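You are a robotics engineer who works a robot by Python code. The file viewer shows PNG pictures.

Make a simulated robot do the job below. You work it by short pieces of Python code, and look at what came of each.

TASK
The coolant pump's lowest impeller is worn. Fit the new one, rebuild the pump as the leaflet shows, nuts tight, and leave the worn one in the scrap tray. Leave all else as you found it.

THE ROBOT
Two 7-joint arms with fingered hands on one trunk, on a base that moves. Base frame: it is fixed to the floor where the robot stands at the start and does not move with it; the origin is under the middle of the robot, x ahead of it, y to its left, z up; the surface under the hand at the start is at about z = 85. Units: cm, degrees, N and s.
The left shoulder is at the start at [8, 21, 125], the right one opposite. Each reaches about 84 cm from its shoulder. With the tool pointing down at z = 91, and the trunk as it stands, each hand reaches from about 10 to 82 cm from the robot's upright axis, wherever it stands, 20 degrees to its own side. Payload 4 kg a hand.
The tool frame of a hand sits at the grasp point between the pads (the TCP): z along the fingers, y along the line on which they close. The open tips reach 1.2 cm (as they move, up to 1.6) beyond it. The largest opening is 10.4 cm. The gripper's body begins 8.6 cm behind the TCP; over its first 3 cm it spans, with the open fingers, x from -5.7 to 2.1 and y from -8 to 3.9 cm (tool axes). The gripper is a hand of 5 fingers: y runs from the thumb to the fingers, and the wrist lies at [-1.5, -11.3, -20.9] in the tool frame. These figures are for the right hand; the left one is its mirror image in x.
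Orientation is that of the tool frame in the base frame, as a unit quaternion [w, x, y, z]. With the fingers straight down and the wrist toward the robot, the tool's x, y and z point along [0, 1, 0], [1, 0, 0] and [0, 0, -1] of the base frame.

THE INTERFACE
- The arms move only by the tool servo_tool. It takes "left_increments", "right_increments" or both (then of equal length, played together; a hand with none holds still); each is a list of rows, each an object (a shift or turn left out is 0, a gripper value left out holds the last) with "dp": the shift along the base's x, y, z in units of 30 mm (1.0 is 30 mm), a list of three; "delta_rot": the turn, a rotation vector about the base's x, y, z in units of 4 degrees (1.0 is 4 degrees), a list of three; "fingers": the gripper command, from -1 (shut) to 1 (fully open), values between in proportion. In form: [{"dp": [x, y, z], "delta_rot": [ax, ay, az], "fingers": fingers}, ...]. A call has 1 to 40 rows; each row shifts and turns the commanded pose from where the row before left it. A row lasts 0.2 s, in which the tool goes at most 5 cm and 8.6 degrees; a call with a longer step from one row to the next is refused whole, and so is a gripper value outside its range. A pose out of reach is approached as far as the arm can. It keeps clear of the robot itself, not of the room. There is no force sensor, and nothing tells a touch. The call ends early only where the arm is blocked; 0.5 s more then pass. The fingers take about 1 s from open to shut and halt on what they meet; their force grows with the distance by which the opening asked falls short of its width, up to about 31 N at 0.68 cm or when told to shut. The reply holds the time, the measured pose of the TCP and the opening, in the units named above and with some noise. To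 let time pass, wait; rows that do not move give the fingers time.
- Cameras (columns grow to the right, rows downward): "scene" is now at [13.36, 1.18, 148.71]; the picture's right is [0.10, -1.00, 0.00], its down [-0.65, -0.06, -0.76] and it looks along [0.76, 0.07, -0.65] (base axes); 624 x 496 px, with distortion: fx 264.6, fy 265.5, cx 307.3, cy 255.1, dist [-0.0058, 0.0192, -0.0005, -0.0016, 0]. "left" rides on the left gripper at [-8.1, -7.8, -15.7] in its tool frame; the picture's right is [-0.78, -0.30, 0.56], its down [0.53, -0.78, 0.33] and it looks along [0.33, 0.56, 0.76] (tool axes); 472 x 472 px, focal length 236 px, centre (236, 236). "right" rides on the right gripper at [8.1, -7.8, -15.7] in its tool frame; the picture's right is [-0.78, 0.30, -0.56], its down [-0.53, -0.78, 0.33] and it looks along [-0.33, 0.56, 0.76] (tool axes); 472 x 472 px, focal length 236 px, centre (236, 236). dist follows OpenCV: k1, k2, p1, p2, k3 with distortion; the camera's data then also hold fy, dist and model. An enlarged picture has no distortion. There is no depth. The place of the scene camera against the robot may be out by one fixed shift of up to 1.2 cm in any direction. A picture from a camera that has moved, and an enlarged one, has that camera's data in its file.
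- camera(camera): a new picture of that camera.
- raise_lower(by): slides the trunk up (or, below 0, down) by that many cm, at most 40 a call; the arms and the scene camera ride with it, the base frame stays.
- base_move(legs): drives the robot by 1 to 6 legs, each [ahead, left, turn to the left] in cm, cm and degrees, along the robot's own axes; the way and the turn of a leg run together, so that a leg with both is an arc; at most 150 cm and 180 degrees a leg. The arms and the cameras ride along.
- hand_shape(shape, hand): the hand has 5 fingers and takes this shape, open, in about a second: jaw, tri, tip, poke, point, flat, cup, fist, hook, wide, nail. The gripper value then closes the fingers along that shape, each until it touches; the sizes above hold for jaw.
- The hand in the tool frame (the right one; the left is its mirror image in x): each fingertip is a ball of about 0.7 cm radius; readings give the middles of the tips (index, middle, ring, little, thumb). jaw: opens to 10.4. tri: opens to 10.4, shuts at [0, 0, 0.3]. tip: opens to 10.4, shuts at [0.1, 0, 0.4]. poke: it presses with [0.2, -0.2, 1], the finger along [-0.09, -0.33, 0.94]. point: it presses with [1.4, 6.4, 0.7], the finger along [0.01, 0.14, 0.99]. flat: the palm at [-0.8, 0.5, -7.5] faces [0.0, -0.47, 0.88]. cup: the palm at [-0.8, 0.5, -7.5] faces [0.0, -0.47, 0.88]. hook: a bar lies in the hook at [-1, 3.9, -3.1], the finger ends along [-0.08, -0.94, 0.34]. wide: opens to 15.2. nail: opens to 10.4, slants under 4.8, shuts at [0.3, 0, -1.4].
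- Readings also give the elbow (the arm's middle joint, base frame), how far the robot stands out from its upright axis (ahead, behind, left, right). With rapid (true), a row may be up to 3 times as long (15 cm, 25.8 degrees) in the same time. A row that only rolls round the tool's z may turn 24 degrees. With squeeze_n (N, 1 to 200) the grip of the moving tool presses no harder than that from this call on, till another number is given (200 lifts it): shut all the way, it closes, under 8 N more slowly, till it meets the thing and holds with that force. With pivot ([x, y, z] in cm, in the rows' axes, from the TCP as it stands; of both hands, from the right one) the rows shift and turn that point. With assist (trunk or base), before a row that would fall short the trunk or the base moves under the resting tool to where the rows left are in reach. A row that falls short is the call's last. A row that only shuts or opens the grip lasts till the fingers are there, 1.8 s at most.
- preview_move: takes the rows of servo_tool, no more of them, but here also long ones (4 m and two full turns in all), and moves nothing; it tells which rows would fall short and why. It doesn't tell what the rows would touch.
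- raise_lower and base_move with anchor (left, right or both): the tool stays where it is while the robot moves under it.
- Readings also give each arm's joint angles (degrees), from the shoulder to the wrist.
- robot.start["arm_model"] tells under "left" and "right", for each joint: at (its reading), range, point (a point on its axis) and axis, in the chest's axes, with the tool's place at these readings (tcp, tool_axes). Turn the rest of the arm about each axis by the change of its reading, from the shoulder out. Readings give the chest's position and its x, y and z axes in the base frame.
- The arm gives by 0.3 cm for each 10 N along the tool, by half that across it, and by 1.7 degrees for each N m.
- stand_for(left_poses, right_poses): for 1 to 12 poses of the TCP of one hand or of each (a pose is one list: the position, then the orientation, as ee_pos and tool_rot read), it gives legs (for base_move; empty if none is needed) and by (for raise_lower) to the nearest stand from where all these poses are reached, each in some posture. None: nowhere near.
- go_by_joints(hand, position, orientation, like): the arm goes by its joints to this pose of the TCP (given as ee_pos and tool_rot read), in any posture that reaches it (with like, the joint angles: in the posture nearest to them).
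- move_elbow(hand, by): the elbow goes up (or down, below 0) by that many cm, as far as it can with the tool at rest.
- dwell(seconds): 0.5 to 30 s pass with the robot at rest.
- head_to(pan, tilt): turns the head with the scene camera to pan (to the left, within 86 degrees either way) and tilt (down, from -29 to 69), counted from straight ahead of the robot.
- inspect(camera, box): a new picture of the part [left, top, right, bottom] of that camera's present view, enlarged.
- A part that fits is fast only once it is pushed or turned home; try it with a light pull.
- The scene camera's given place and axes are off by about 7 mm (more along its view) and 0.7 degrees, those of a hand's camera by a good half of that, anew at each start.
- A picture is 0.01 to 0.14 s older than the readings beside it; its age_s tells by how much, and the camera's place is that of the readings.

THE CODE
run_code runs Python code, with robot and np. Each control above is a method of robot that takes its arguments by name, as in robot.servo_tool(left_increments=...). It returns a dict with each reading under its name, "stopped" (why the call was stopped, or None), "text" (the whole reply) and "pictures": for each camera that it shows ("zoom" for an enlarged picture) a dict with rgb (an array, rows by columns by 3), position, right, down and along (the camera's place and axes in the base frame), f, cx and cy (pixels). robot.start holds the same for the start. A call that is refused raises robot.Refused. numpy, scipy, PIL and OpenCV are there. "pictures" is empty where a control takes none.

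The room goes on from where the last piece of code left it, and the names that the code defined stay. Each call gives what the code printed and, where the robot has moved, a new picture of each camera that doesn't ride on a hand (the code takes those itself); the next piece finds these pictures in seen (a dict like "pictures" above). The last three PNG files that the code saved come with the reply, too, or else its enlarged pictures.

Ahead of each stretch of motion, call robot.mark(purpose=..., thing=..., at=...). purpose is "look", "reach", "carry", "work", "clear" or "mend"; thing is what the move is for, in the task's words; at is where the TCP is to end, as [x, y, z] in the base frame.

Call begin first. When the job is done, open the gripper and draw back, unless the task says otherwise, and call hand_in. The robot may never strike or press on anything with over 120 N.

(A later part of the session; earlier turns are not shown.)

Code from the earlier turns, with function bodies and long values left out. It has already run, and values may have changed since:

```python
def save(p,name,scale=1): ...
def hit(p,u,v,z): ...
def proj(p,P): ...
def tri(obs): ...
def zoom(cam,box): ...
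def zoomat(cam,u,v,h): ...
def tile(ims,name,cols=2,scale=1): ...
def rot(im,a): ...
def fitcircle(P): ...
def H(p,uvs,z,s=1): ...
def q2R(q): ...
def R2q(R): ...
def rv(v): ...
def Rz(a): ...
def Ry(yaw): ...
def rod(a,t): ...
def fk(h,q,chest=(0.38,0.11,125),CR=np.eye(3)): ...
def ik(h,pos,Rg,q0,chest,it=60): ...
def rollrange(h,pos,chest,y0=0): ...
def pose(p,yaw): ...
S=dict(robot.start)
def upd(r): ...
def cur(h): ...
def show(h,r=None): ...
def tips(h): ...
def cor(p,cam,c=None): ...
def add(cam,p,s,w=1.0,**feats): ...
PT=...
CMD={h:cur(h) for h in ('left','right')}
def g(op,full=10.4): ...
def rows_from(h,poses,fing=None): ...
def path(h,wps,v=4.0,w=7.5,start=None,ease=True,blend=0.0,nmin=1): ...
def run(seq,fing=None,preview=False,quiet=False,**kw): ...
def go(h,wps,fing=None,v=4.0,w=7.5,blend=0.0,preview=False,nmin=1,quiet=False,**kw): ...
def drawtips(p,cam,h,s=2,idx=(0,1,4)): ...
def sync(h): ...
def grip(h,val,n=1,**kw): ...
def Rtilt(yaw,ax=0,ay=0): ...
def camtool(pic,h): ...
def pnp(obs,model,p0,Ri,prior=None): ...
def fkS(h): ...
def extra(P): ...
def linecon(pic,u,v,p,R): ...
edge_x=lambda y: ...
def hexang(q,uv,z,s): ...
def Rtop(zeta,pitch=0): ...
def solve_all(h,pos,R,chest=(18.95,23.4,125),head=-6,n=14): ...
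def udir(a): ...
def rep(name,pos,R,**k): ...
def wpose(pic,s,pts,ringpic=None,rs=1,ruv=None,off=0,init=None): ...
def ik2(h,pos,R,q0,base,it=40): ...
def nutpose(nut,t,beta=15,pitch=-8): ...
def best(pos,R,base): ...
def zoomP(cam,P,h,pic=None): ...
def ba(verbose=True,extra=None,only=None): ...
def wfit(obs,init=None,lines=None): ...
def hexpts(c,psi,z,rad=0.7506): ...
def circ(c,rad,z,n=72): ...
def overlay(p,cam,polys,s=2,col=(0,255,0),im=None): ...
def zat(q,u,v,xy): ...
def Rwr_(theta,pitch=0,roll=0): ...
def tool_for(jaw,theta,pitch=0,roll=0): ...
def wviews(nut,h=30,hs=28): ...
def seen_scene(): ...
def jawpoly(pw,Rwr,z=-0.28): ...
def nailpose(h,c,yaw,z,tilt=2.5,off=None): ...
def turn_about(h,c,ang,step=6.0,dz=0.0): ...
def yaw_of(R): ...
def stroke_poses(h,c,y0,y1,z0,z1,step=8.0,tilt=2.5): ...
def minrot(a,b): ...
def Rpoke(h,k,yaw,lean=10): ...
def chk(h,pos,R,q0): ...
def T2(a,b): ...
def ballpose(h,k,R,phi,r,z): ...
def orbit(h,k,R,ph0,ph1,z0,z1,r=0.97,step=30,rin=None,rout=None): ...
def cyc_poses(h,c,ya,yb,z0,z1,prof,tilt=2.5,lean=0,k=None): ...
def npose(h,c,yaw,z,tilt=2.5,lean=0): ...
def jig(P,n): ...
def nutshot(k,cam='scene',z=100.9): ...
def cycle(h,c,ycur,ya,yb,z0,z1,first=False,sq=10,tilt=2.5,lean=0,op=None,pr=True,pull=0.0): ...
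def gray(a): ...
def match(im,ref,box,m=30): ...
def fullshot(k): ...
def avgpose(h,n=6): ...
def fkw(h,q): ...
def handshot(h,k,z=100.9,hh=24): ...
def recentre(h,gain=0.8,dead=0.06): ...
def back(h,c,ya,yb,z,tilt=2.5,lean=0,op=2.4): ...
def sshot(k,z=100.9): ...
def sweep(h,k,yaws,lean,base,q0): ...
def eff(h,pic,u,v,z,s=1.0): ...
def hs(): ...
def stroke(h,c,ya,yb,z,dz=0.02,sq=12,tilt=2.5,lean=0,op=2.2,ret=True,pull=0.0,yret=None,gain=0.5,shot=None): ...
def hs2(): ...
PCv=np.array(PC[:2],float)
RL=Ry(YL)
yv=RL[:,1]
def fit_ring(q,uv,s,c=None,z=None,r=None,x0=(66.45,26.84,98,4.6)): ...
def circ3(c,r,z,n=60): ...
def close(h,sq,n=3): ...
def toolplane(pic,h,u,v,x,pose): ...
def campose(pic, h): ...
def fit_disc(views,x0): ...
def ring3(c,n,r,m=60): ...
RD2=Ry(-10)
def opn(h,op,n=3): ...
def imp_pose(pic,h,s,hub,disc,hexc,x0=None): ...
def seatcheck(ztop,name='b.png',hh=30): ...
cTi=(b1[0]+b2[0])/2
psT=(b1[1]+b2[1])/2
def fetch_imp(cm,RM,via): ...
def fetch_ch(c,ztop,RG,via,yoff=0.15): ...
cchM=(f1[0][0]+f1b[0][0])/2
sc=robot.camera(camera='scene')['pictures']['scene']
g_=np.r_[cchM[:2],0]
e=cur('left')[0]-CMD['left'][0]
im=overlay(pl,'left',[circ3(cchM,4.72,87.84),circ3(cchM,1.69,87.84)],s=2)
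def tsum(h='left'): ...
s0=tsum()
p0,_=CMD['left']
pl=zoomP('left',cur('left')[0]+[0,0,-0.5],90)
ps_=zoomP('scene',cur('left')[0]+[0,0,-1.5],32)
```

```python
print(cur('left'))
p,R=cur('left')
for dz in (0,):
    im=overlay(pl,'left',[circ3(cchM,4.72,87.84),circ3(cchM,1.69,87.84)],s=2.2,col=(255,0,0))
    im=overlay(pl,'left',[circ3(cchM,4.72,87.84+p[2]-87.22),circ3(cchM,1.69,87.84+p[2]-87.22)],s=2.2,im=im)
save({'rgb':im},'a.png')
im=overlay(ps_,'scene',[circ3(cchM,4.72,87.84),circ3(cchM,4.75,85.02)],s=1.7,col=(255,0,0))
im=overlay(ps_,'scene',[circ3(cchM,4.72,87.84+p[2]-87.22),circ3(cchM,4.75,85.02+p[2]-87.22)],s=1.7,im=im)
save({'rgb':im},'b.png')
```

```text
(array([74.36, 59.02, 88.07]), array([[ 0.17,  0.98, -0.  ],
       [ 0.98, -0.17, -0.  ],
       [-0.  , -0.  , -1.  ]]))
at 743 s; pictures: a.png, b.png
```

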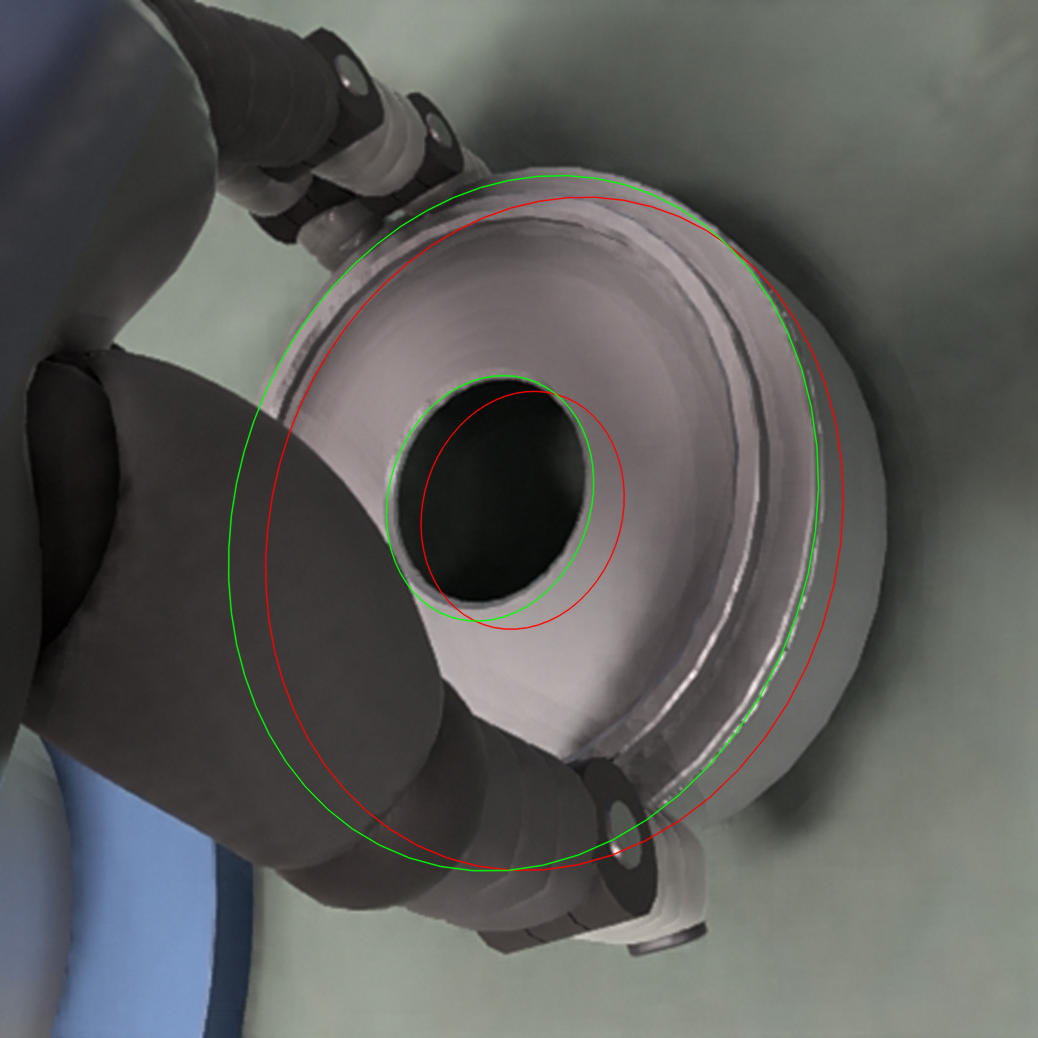

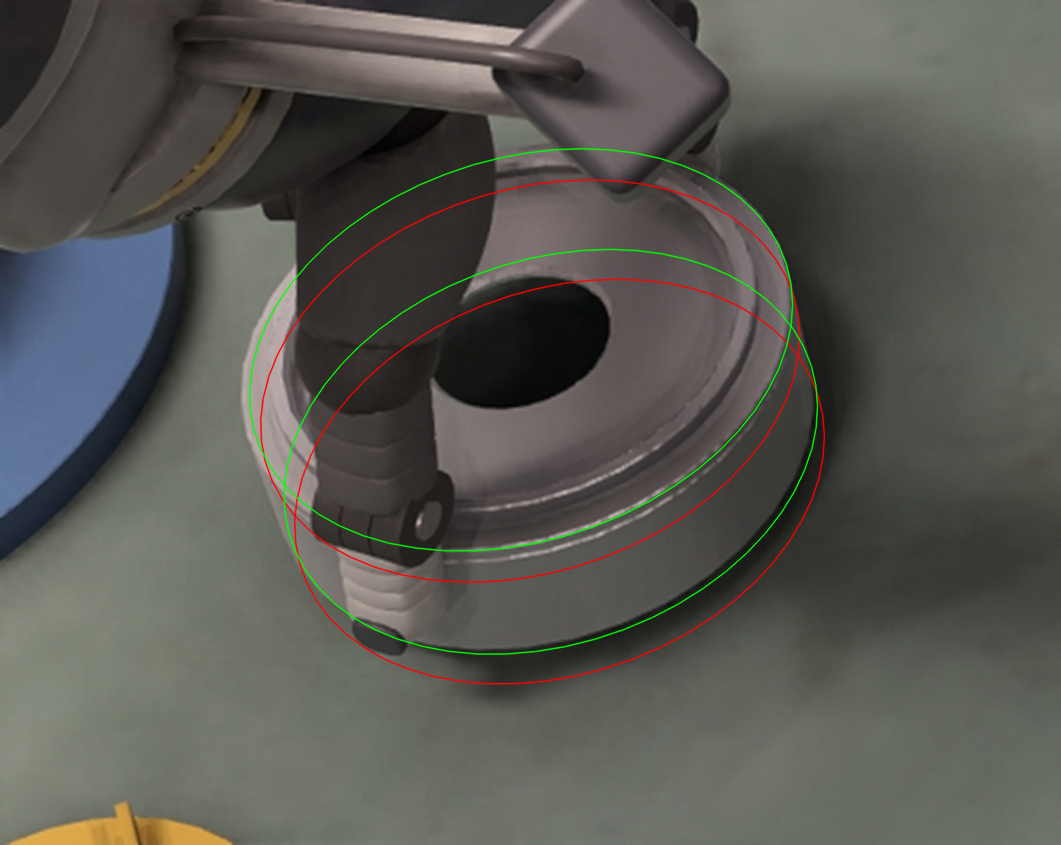

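```python
robot.mark(purpose='carry',thing='middle chamber',at=[66.5,26.8,103.9])
c2=np.r_[PCv,0]
ps=path('left',[(p0+[0,0,6],RD2),(np.array([74,50,100.]),Ry(-20)),(np.array([69,37,105.5]),Ry(-30)),(c2+[0,0,105.6],RL),(c2+[0,0,103.9],RL)],v=3.3,w=5,blend=1.0)
run({'left':ps}); print(S['left_opening'],S['left_fingertips'])
pl=zoomP('left',cur('left')[0]+[0,0,-0.5],90); 
p,R=cur('left')
im=overlay(pl,'left',[circ3(p,4.72,p[2]+0.62),circ3(p,1.69,p[2]+0.62)],s=2.2); save({'rgb':im},'a.png')
ps_=zoomP('scene',cur('left')[0]+[0,0,-1.5],32); im=overlay(ps_,'scene',[circ3(p,4.72,p[2]+0.62),circ3(p,4.75,p[2]+0.62-2.8)],s=1.7); save({'rgb':im},'b.png')
```

```text
left t 747.5 pos [ 66.39  27.02 103.88] yaw -35.5 tilt 0.4 open 8.96 q [16.9, 80.2, -79.9, 79.2, 58.7, -66.4, 33.7] elbow [47.39, 62.89, 120.41] 
   meas-cmd [-0.06  0.18 -0.02] [0.05 0.41 0.31]
8.96 [[-0.9, 5.13, 0.41], [0.89, 5.1, 0.44], [2.48, -0.34, -6.55], [3.75, -0.44, -7.04], [-0.07, -5.29, 0.22]]
at 748 s; pictures: scene, a.png, b.png
```

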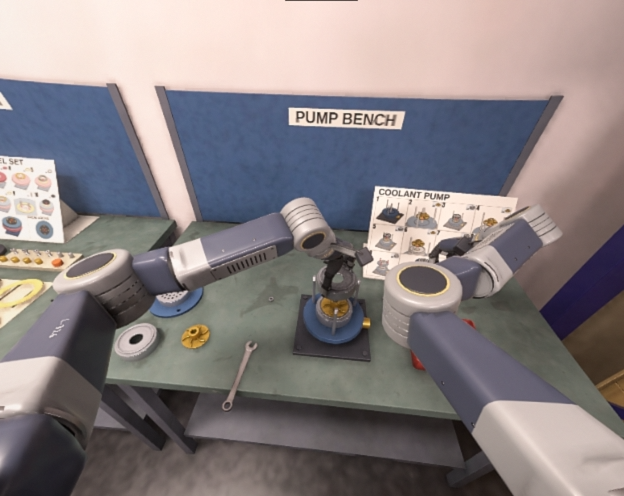

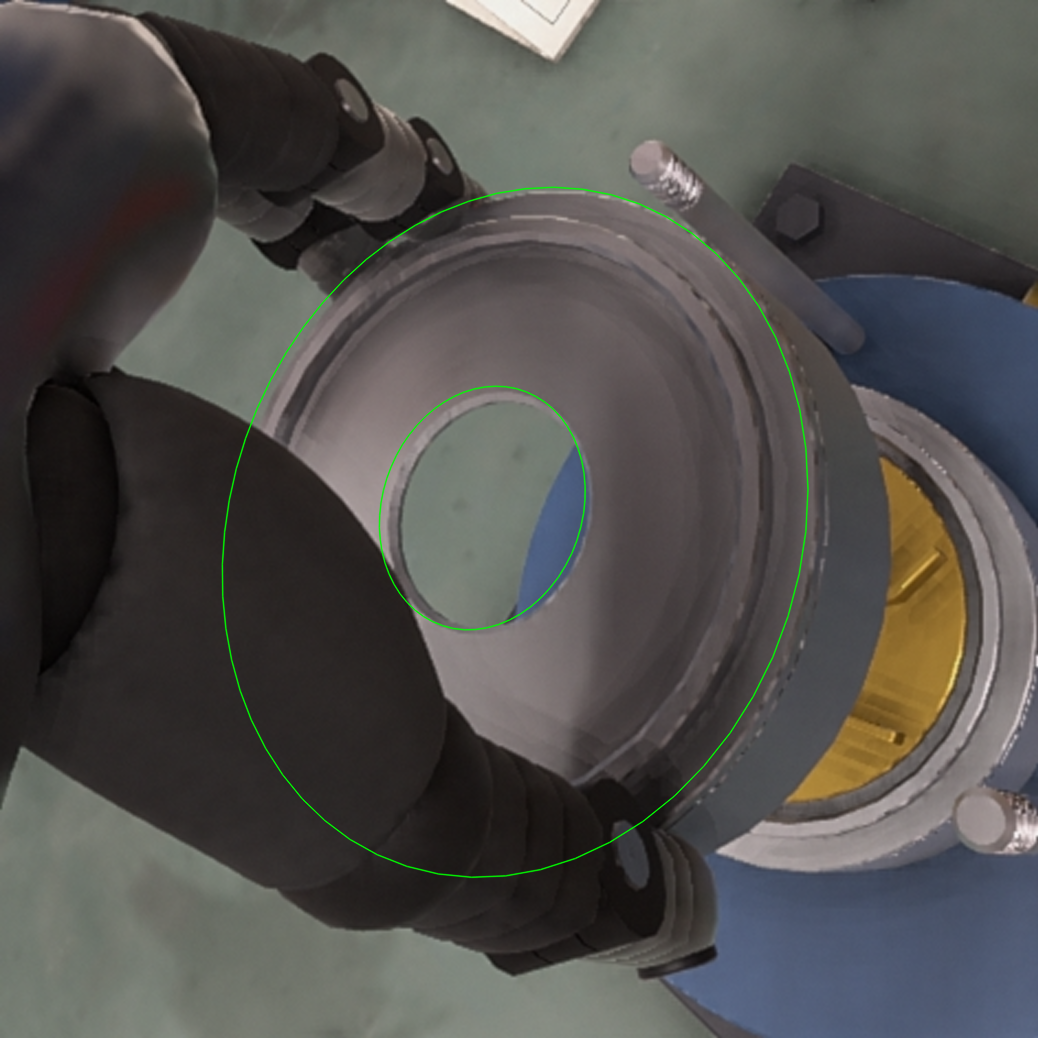

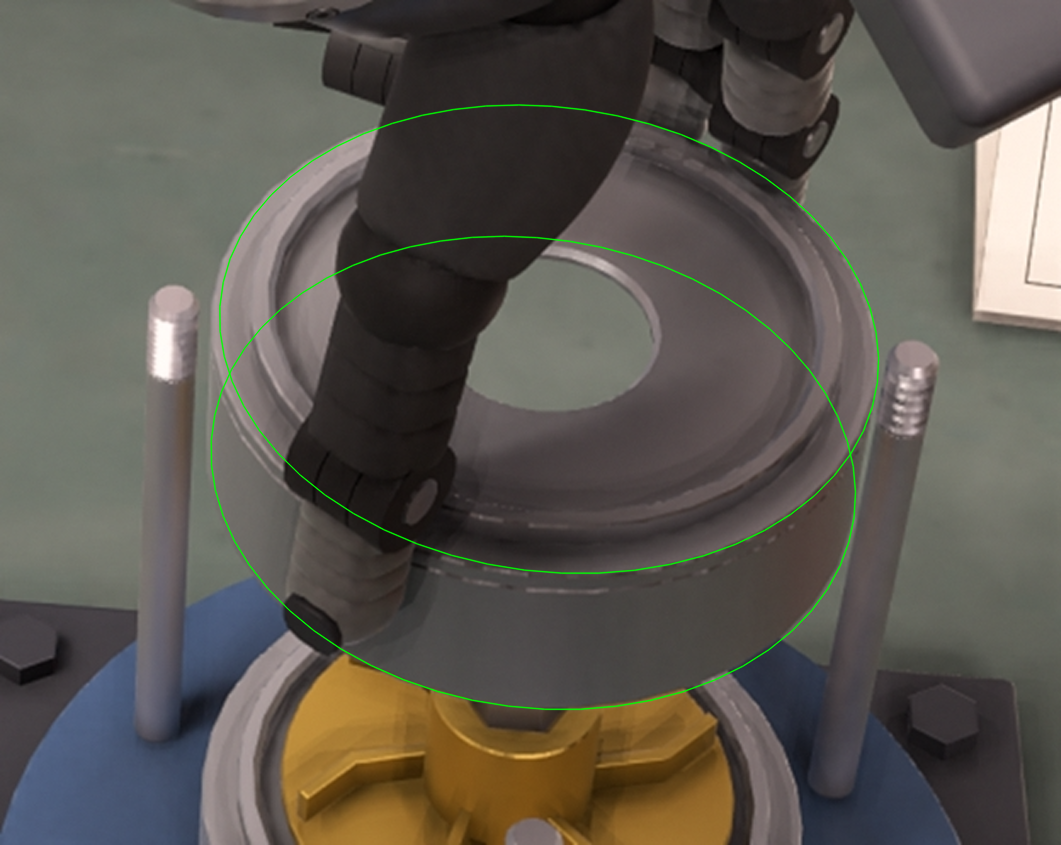

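```python
c,n=fit_disc([(cor(pl,'left'),2.2,[(1.69,0,[(495,392),(592,500),(470,629),(387,530),(560,412),(425,425),(555,590)]),(4.72,0,[(552,187),(400,240),(275,395),(818,480),(775,700)])]),
              (cor(ps_,'scene'),1.7,[(1.69,0,[(662,335),(550,411),(560,247),(630,272),(620,394)]),(4.75,-2.8,[(557,709),(700,686),(420,684)]),(4.72,0,[(213,340),(320,150),(879,380),(560,586)])])],list(p+[0,0,0.5])+[0,0])
print(R.T@(c-p),c[:2]-PCv)
```

```text
centre [ 66.19  27.05 104.65] normal [ 0.   -0.01  1.  ] tilt 0.3 toward -71.7 rms 0.084
[-0.09 -0.18 -0.77] [-0.26  0.21]
at 748 s; pictures: none, as the robot has not moved
```

```python
robot.mark(purpose='carry',thing='middle chamber',at=[66.5,26.8,95.8])
recentre('left',0.9,0)
c2=np.r_[PCv,0]+0.1*yv
run({'left':[(c2+[0,0,z],RL) for z in (103.3,102,100.4,98.8,97.6,96.9,96.6)]})
p,R=cur('left'); print(S['left_fingertips'],p[:2]-c2[:2])
pl=zoomP('left',np.r_[PCv,96],90)
im=overlay(pl,'left',[circ3(PCv,4.72,p[2]+0.62),circ3(PCv,1.69,p[2]+0.62),circ3(PCv,1.33,96.43)],s=2.2); save({'rgb':im},'a.png')
ps_=zoomP('scene',np.r_[PCv,95],30); im=overlay(ps_,'scene',[circ3(PCv,4.72,p[2]+0.62),circ3(PCv,4.75,p[2]+0.62-2.8),circ3(PCv,1.33,96.43)],s=1.7); save({'rgb':im},'b.png')
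```

```text
left t 749.4 pos [66.56 26.78 96.71] yaw -35.5 tilt 0.4 open 9.04 q [16.8, 72.8, -85.5, 76.4, 52.1, -58.6, 34.8] elbow [46.78, 62.57, 117.13] 
   meas-cmd [0.03 0.   0.11] [0.05 0.41 0.31]
[[-0.9, 5.13, 0.41], [0.93, 5.06, 0.54], [2.48, -0.34, -6.55], [3.75, -0.44, -7.04], [0.02, -5.27, 0.34]] [0.03 0.  ]
at 749 s; pictures: scene, a.png, b.png
```

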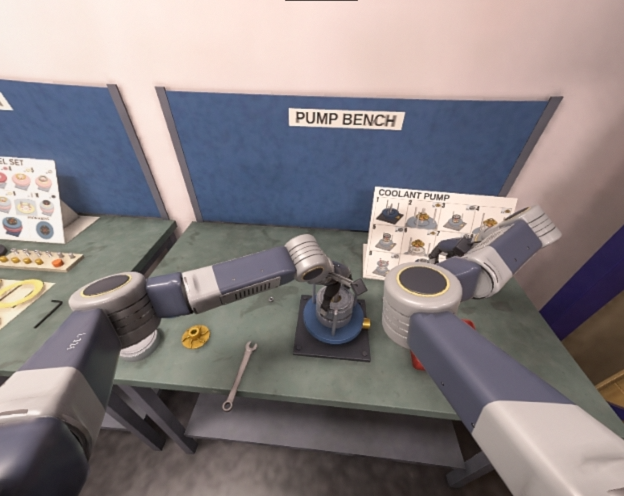

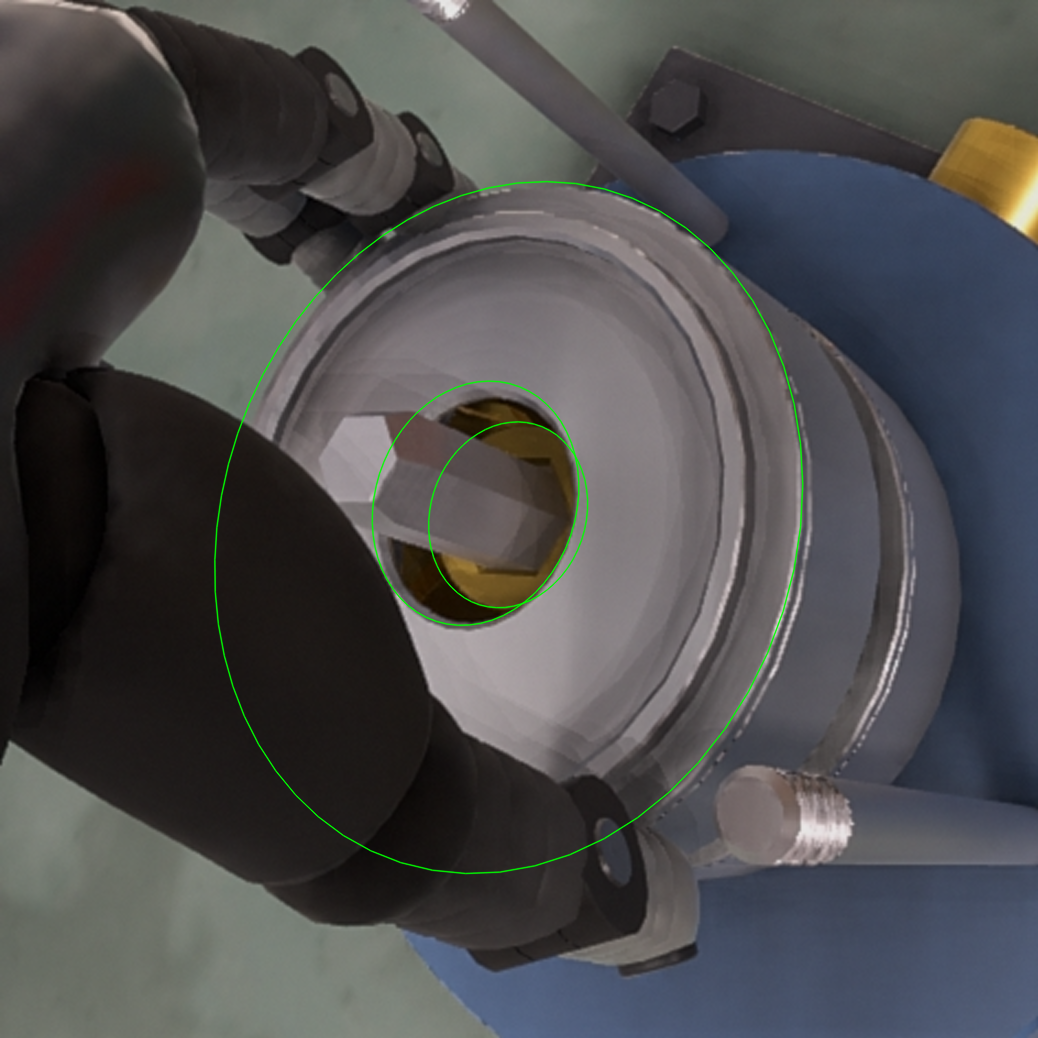

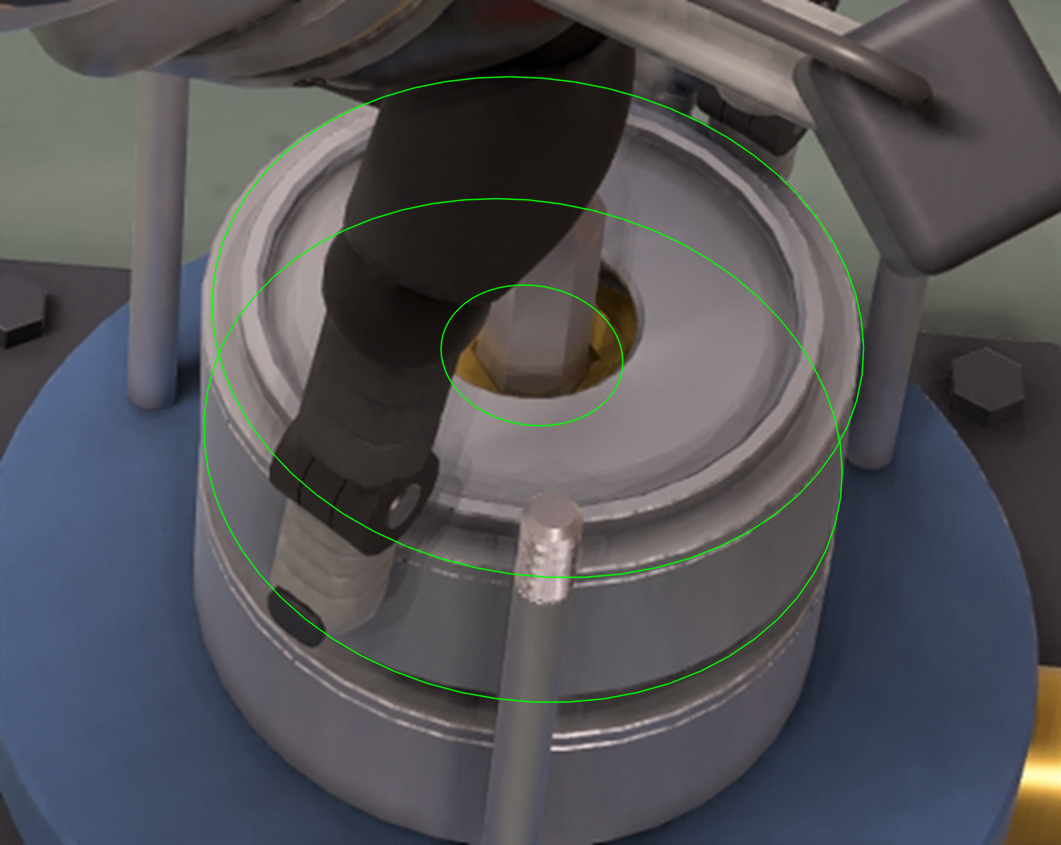

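```python
robot.mark(purpose='work',thing='middle chamber',at=[66.5,26.8,95.5])
run({'left':[(c2+[0,0,z],RL) for z in (96.2,95.85,95.6,95.45)]})
print(S['left_fingertips'])
ps_=zoomP('scene',np.r_[PCv,95],30); im=overlay(ps_,'scene',[circ3(PCv,4.72,96.45),circ3(PCv,4.75,93.65),circ3(PCv,1.33,96.43)],s=1.7); save({'rgb':im},'b.png')
```

```text
left t 750.6 pos [66.55 26.76 95.87] yaw -35.7 tilt 0.1 open 9.0 q [16.5, 71.8, -85.8, 75.7, 51.1, -57.6, 34.7] elbow [46.61, 62.41, 116.45] 
   meas-cmd [ 0.02 -0.02  0.42] [ 0.05 -0.1   0.06]
[[-0.9, 5.13, 0.41], [0.93, 5.06, 0.54], [2.48, -0.34, -6.55], [3.75, -0.44, -7.04], [0.02, -5.27, 0.34]]
at 751 s; pictures: scene, b.png
```

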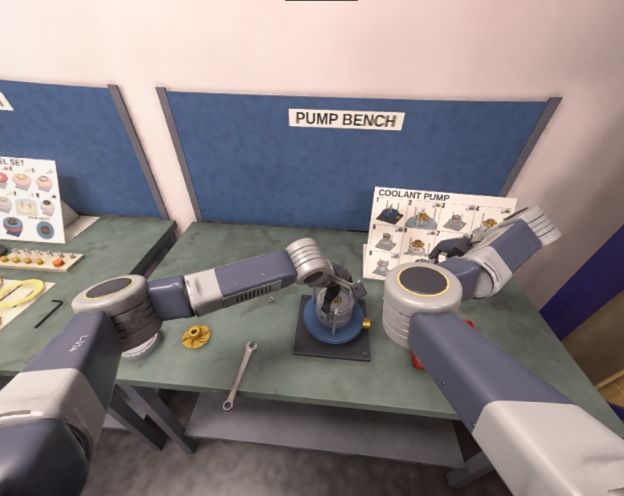

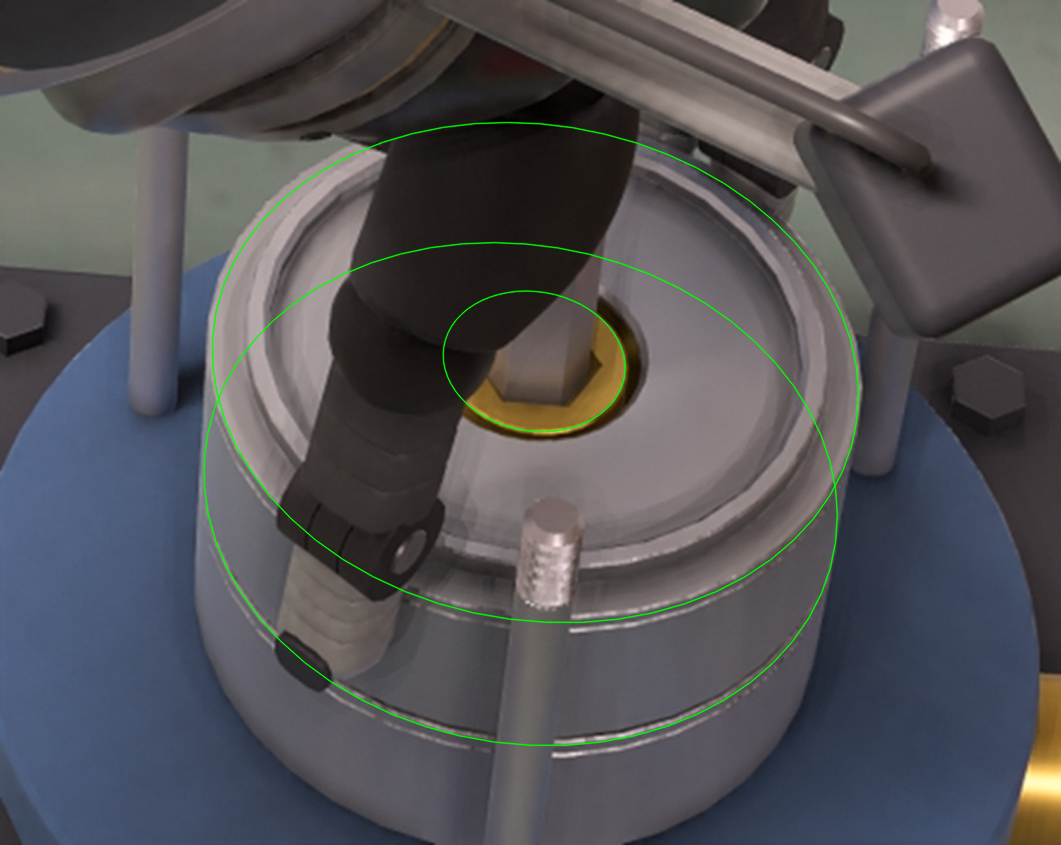

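```python
robot.mark(purpose='clear',thing='middle chamber',at=[66.5,26.8,104])
run({'left':[(c2+[0,0,95.8],RL)]*5},{'left':1.0},quiet=True); print(S['left_fingertips'])
assert S['left_fingertips'][4][1]<-5.7
RM=Ry(psT-60); cm=np.r_[cTi[:2],0]+0.12*RM[:,1]
robot.mark(purpose='reach',thing='top impeller',at=[*cm[:2].round(1),87.5])
ps=path('left',[(c2+[0,0,104.5],RL),(np.array([66,38,105.]),Ry(-32)),(cm+[0,-3,96],RM),(cm+[0,0,91],RM)],v=4.2,w=6,blend=0.9)
f=[None]*len(ps); f[5]=g(4.6)
print([a[0].round(1) for a in ps][:7])
run({'left':ps},{'left':f})
pl=zoomP('left',np.r_[cTi[:2],87],55)
im=overlay(pl,'left',[circ3(cTi,1.33,87.8),circ3(cTi,3.58,85.6),hexpts(cTi,psT,87.8)],s=2.2); save({'rgb':im},'a.png')
seatcheck(96.45)
```

```text
[[-0.92, 5.77, 0.3], [0.78, 5.82, 0.45], [2.54, -0.64, -5.65], [3.78, -0.77, -6.37], [0.1, -5.97, 0.02]]
[array([66.5, 26.8, 97.8]), array([ 66.5,  26.9, 101.7]), array([ 66.4,  28.7, 104.1]), array([ 66.3,  32.2, 104.7]), array([ 66.1,  36.2, 104.8]), array([ 65.7,  40.1, 104.1]), array([ 65.2,  43.8, 102.7])]
left t 755.8 pos [63.05 64.22 91.09] yaw -20.6 tilt 0.3 open 4.65 q [78.8, 63.5, -93.7, 91.3, 64.2, -50.1, -1.2] elbow [25.11, 81.79, 112.89] 
   meas-cmd [0.12 0.02 0.09] [-0.25 -0.04  0.28]
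at 756 s; pictures: scene, a.png, b.png
```

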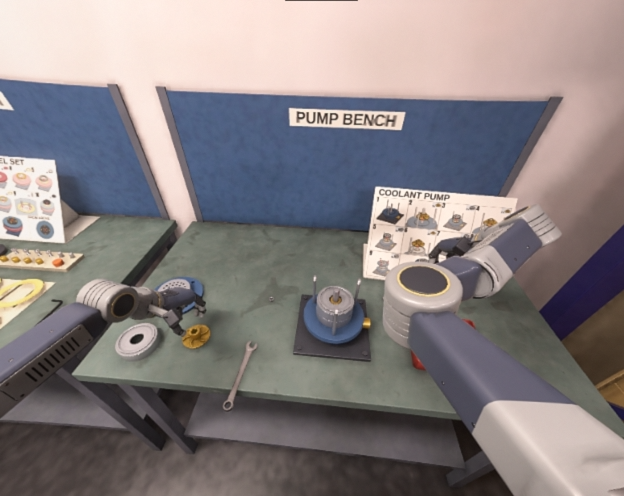

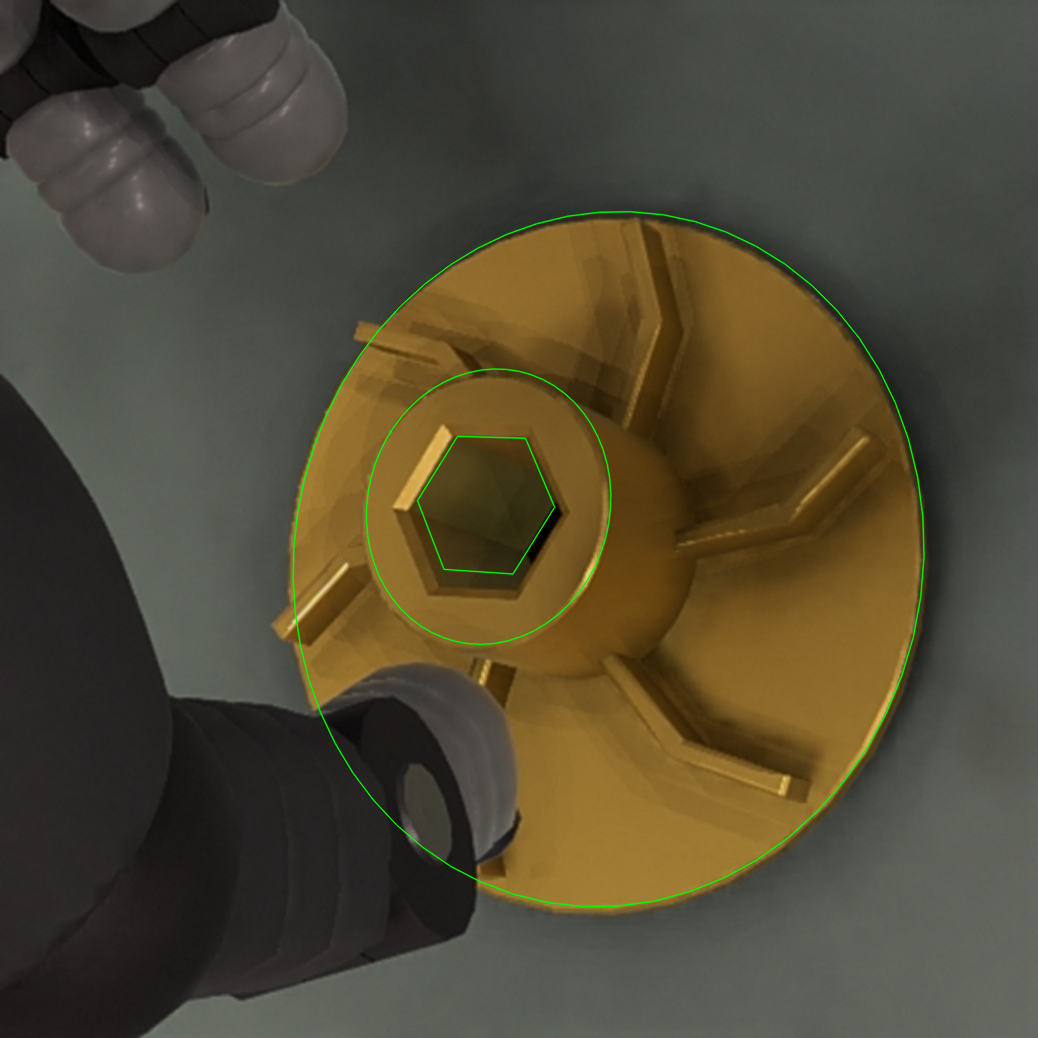

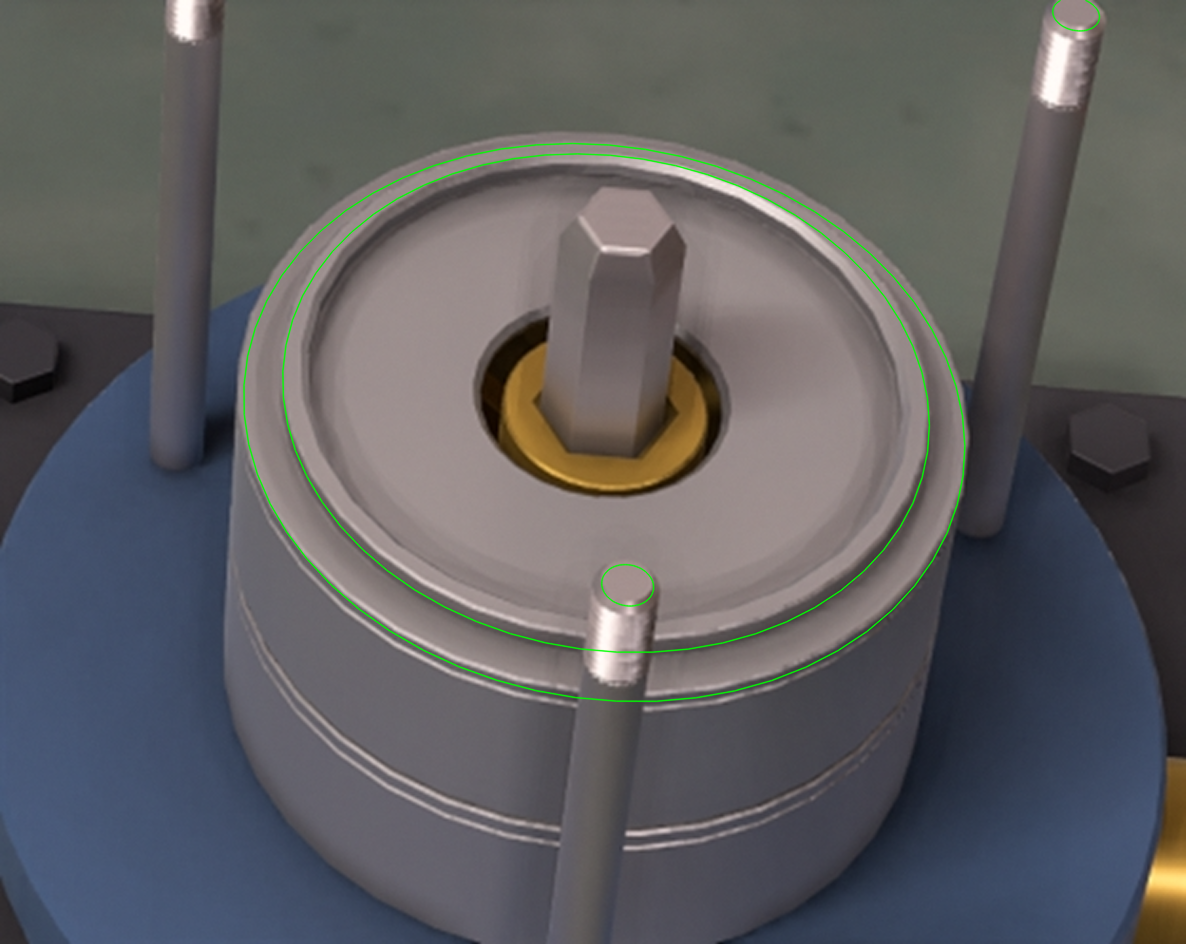

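```python
c_,ps1,r_=hexang(cor(pl,'left'),[(445,425),(530,428),(568,512),(520,600),(430,596),(393,508)],87.8,2.2); print(c_,ps1,r_)
RM=Ry(ps1-60); cm=np.r_[c_,0]+0.12*RM[:,1]
robot.mark(purpose='reach',thing='top impeller',at=[*cm[:2].round(1),87.5])
pl,ps_=fetch_imp(cm,RM,[(np.array([64.5,52,101.]),Ry(-26)),(np.array([66,38,106.]),Ry(-32))])
```

```text
[62.81 64.32] 40.41415669621546 0.9573085615649558
left t 757.4 pos [62.67 64.29 87.52] yaw -19.8 tilt 0.3 open 4.65 q [79.3, 59.0, -96.5, 88.2, 60.3, -46.4, -2.0] elbow [24.53, 80.84, 111.04] 
   meas-cmd [-0.25  0.01  0.  ] [-0.25 -0.04 -0.2 ]
1.87 [[-0.99, 1.38, 0.38], [0.87, 1.19, 0.35], [2.32, -0.73, -6.2], [3.54, -0.68, -6.79], [0.03, -2.2, 0.29]] [-0.03 -0.18 -0.2 ]
left t 764.1 pos [ 66.56  26.72 104.26] yaw -35.3 tilt 0.1 open 1.85 q [16.4, 80.5, -80.0, 78.7, 58.7, -66.1, 34.0] elbow [48.02, 62.67, 121.02] 
   meas-cmd [ 0.01 -0.05 -0.04] [-0.1  -0.05  0.47]
1.85 [[-0.99, 1.38, 0.38], [0.87, 1.19, 0.35], [2.51, -0.34, -6.44], [3.73, -0.6, -6.98], [0.03, -2.2, 0.29]]
at 764 s; pictures: scene, a.png, b.png
```

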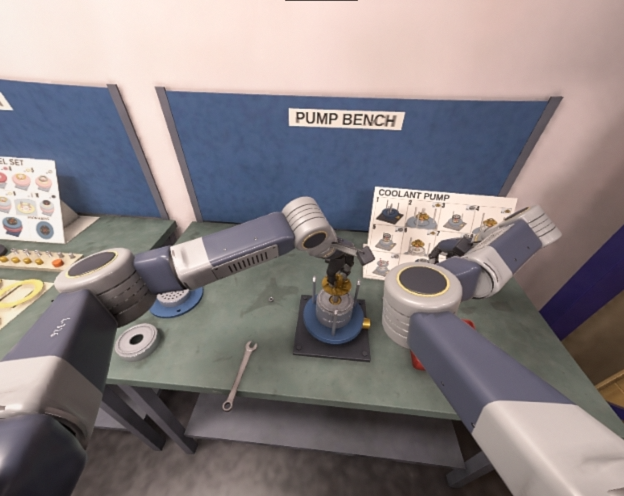

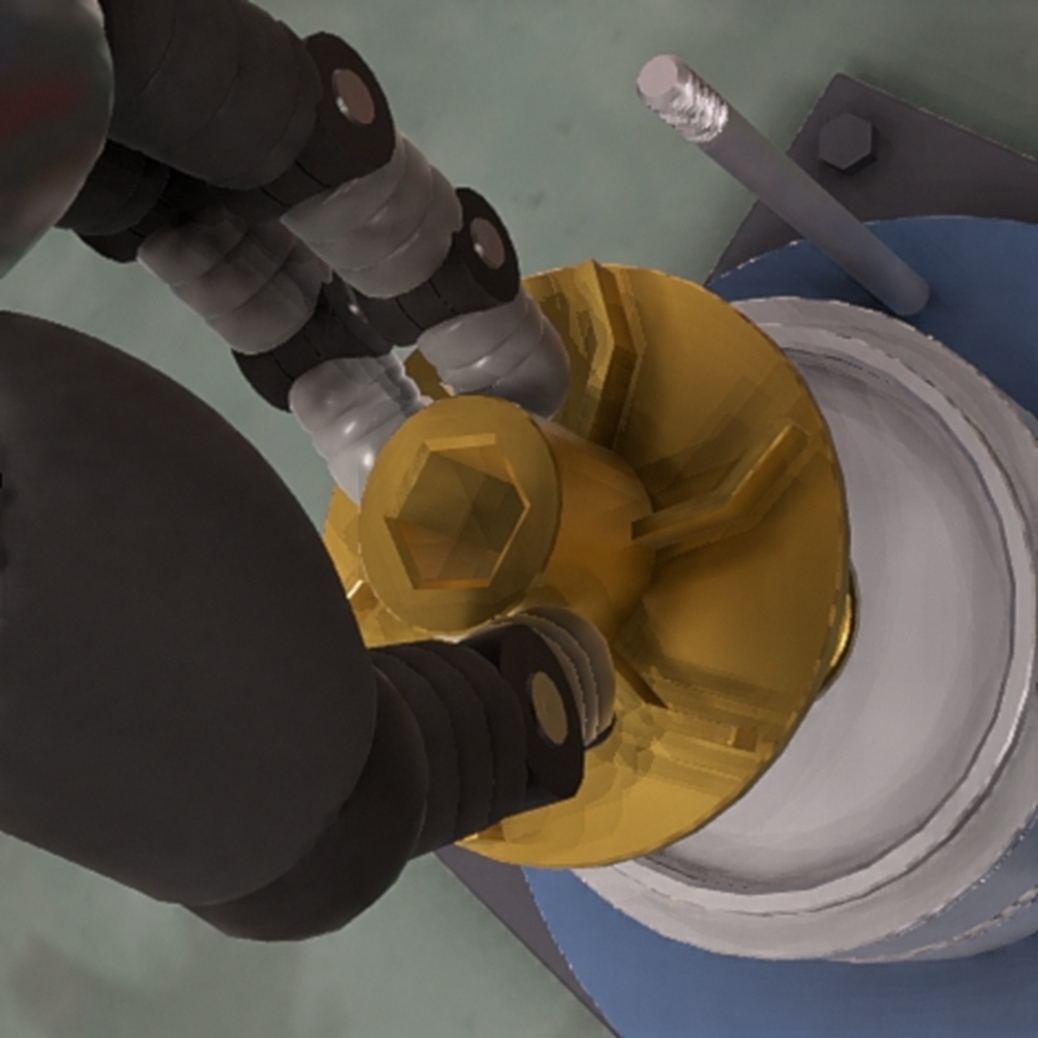

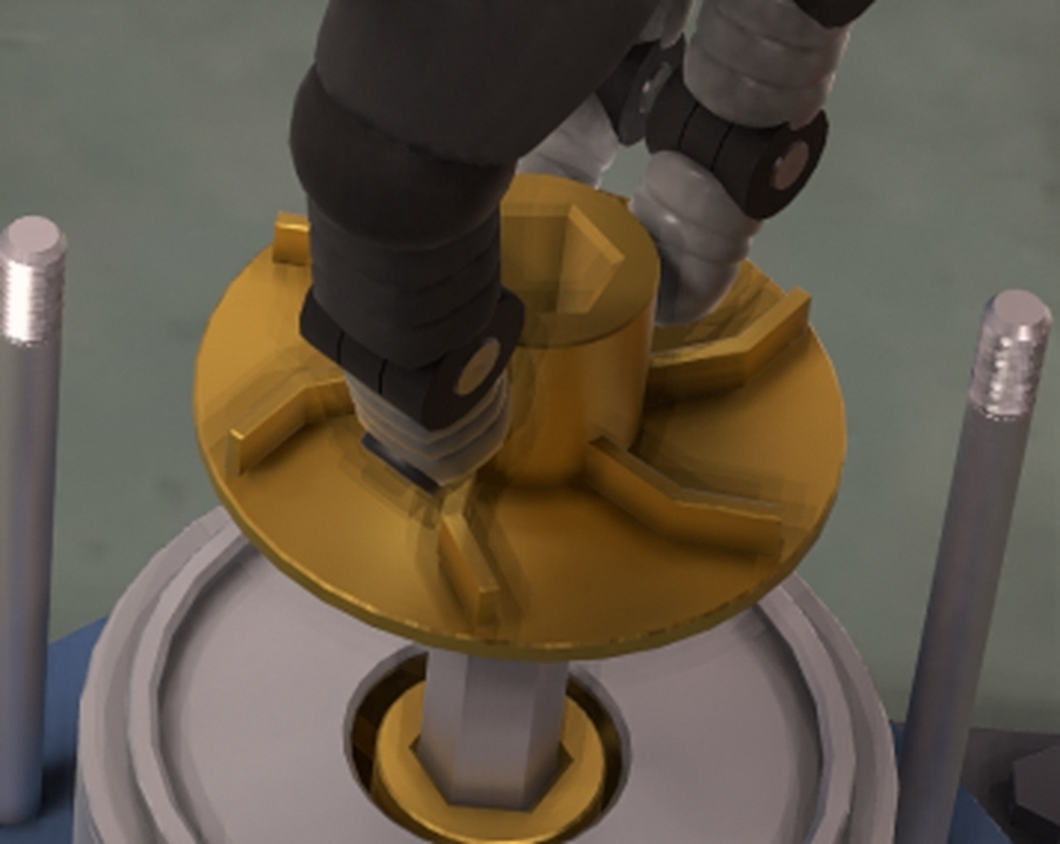

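```python
hub=[(470,396),(520,407),(553,455),(561,505),(546,565),(510,610),(450,631),(385,605),(360,535),(375,465),(415,413)]
disc=[(640,266),(720,297),(790,365),(838,470),(849,560),(825,670),(770,765),(690,835),(560,867),(470,849),(324,535)]
hexc=[(421,440),(497,433),(531,503),(490,584),(415,589),(384,520)]
c,n,psi=imp_pose(pl,'left',2.2,hub,disc,hexc)
p,R=cur('left')
c3,n3=fit_disc([(cor(pl,'left'),2.2,[(1.33,0,hub),(3.58,-2.2,disc)]),(cor(ps_,'scene'),1.7,[(1.33,0,[(540,174),(620,200),(660,265),(635,320),(550,347)]),(3.58,-2.2,[(194,385),(215,305),(846,430),(810,330),(540,647),(400,620),(700,620),(250,530)])])],list(c)+[0,0])
print(c[:2]-PCv,c3[:2]-PCv,p-CMD['left'][0])
```

```text
centre [ 66.19  26.81 104.75] normal [ 0.01 -0.    1.  ] tilt 0.6 toward -6.8 rms 0.023
hex centre [ 66.21  26.82 104.75] psi 30.5 r 0.97 in tool [-0.14 -0.36 -0.49] [ 0.    0.01 -1.  ]
centre [ 66.23  26.85 104.76] normal [ 0.03 -0.02  1.  ] tilt 1.8 toward -34.7 rms 0.075
[-0.26 -0.03] [-0.22  0.02] [ 0.01 -0.05 -0.04]
at 764 s; pictures: none, as the robot has not moved
```

```python
im=overlay(ps_,'scene',[hexpts(c3,30.5,c3[2],0.97),hexpts(PCv,24.2,96.43,0.97)],s=1.7)
im=overlay(ps_,'scene',[hexpts(c3,24.2,c3[2],0.97)],s=1.7,im=im,col=(255,0,0)); save({'rgb':im[100:844,300:800]},'b.png',1.5)
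im=overlay(pl,'left',[hexpts(c,30.5,c[2],0.97)],s=2.2)
im=overlay(pl,'left',[hexpts(c,24.2,c[2],0.97)],s=2.2,im=im,col=(255,0,0)); save({'rgb':im[350:700,300:650]},'a.png',2.5)
```

```text
at 764 s; pictures: b.png, a.png
```

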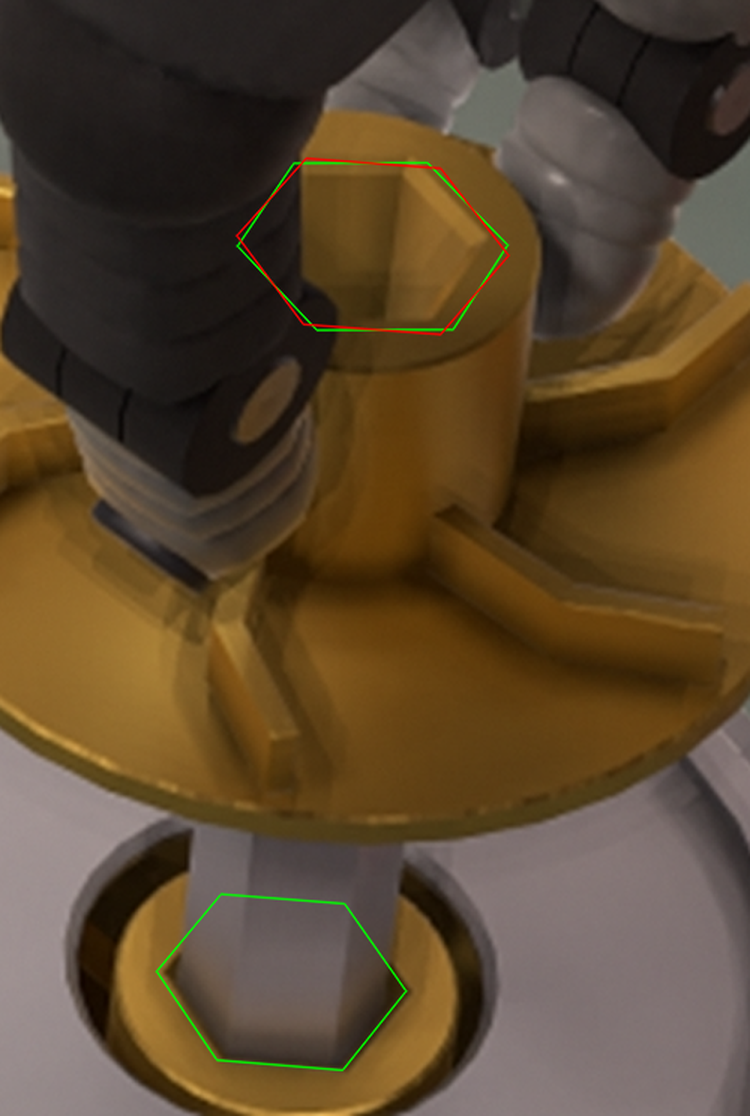

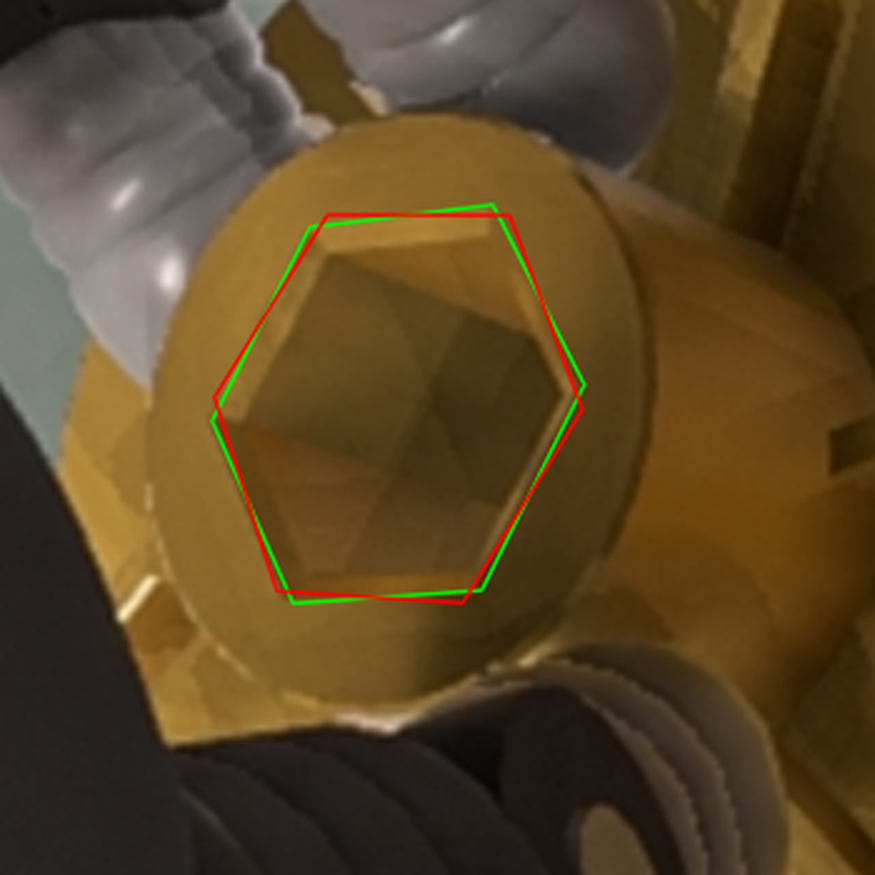

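```python
q=cor(pl,'left')
print('rod B seen',hit(q,661/2.2,76/2.2,101.07).round(2),PT['B'])
im=overlay(pl,'left',[circ3(PT['B'],0.3,101.07),circ3(PCv,4.72,96.45),circ3(PCv,1.33,96.43),circ3(PCv,1.69,96.45)],s=2.2); save({'rgb':im},'a.png')
im=overlay(ps_,'scene',[circ3(PT[k],0.3,101.07) for k in 'BC']+[circ3(c,1.33,c[2]),circ3(c,3.58,c[2]-2.2),circ3(PCv,1.33,96.43)],s=1.7); save({'rgb':im},'b.png')
```

```text
rod B seen [ 69.02  20.64 101.07] [ 69.15  20.82 101.07]
at 764 s; pictures: a.png, b.png
```

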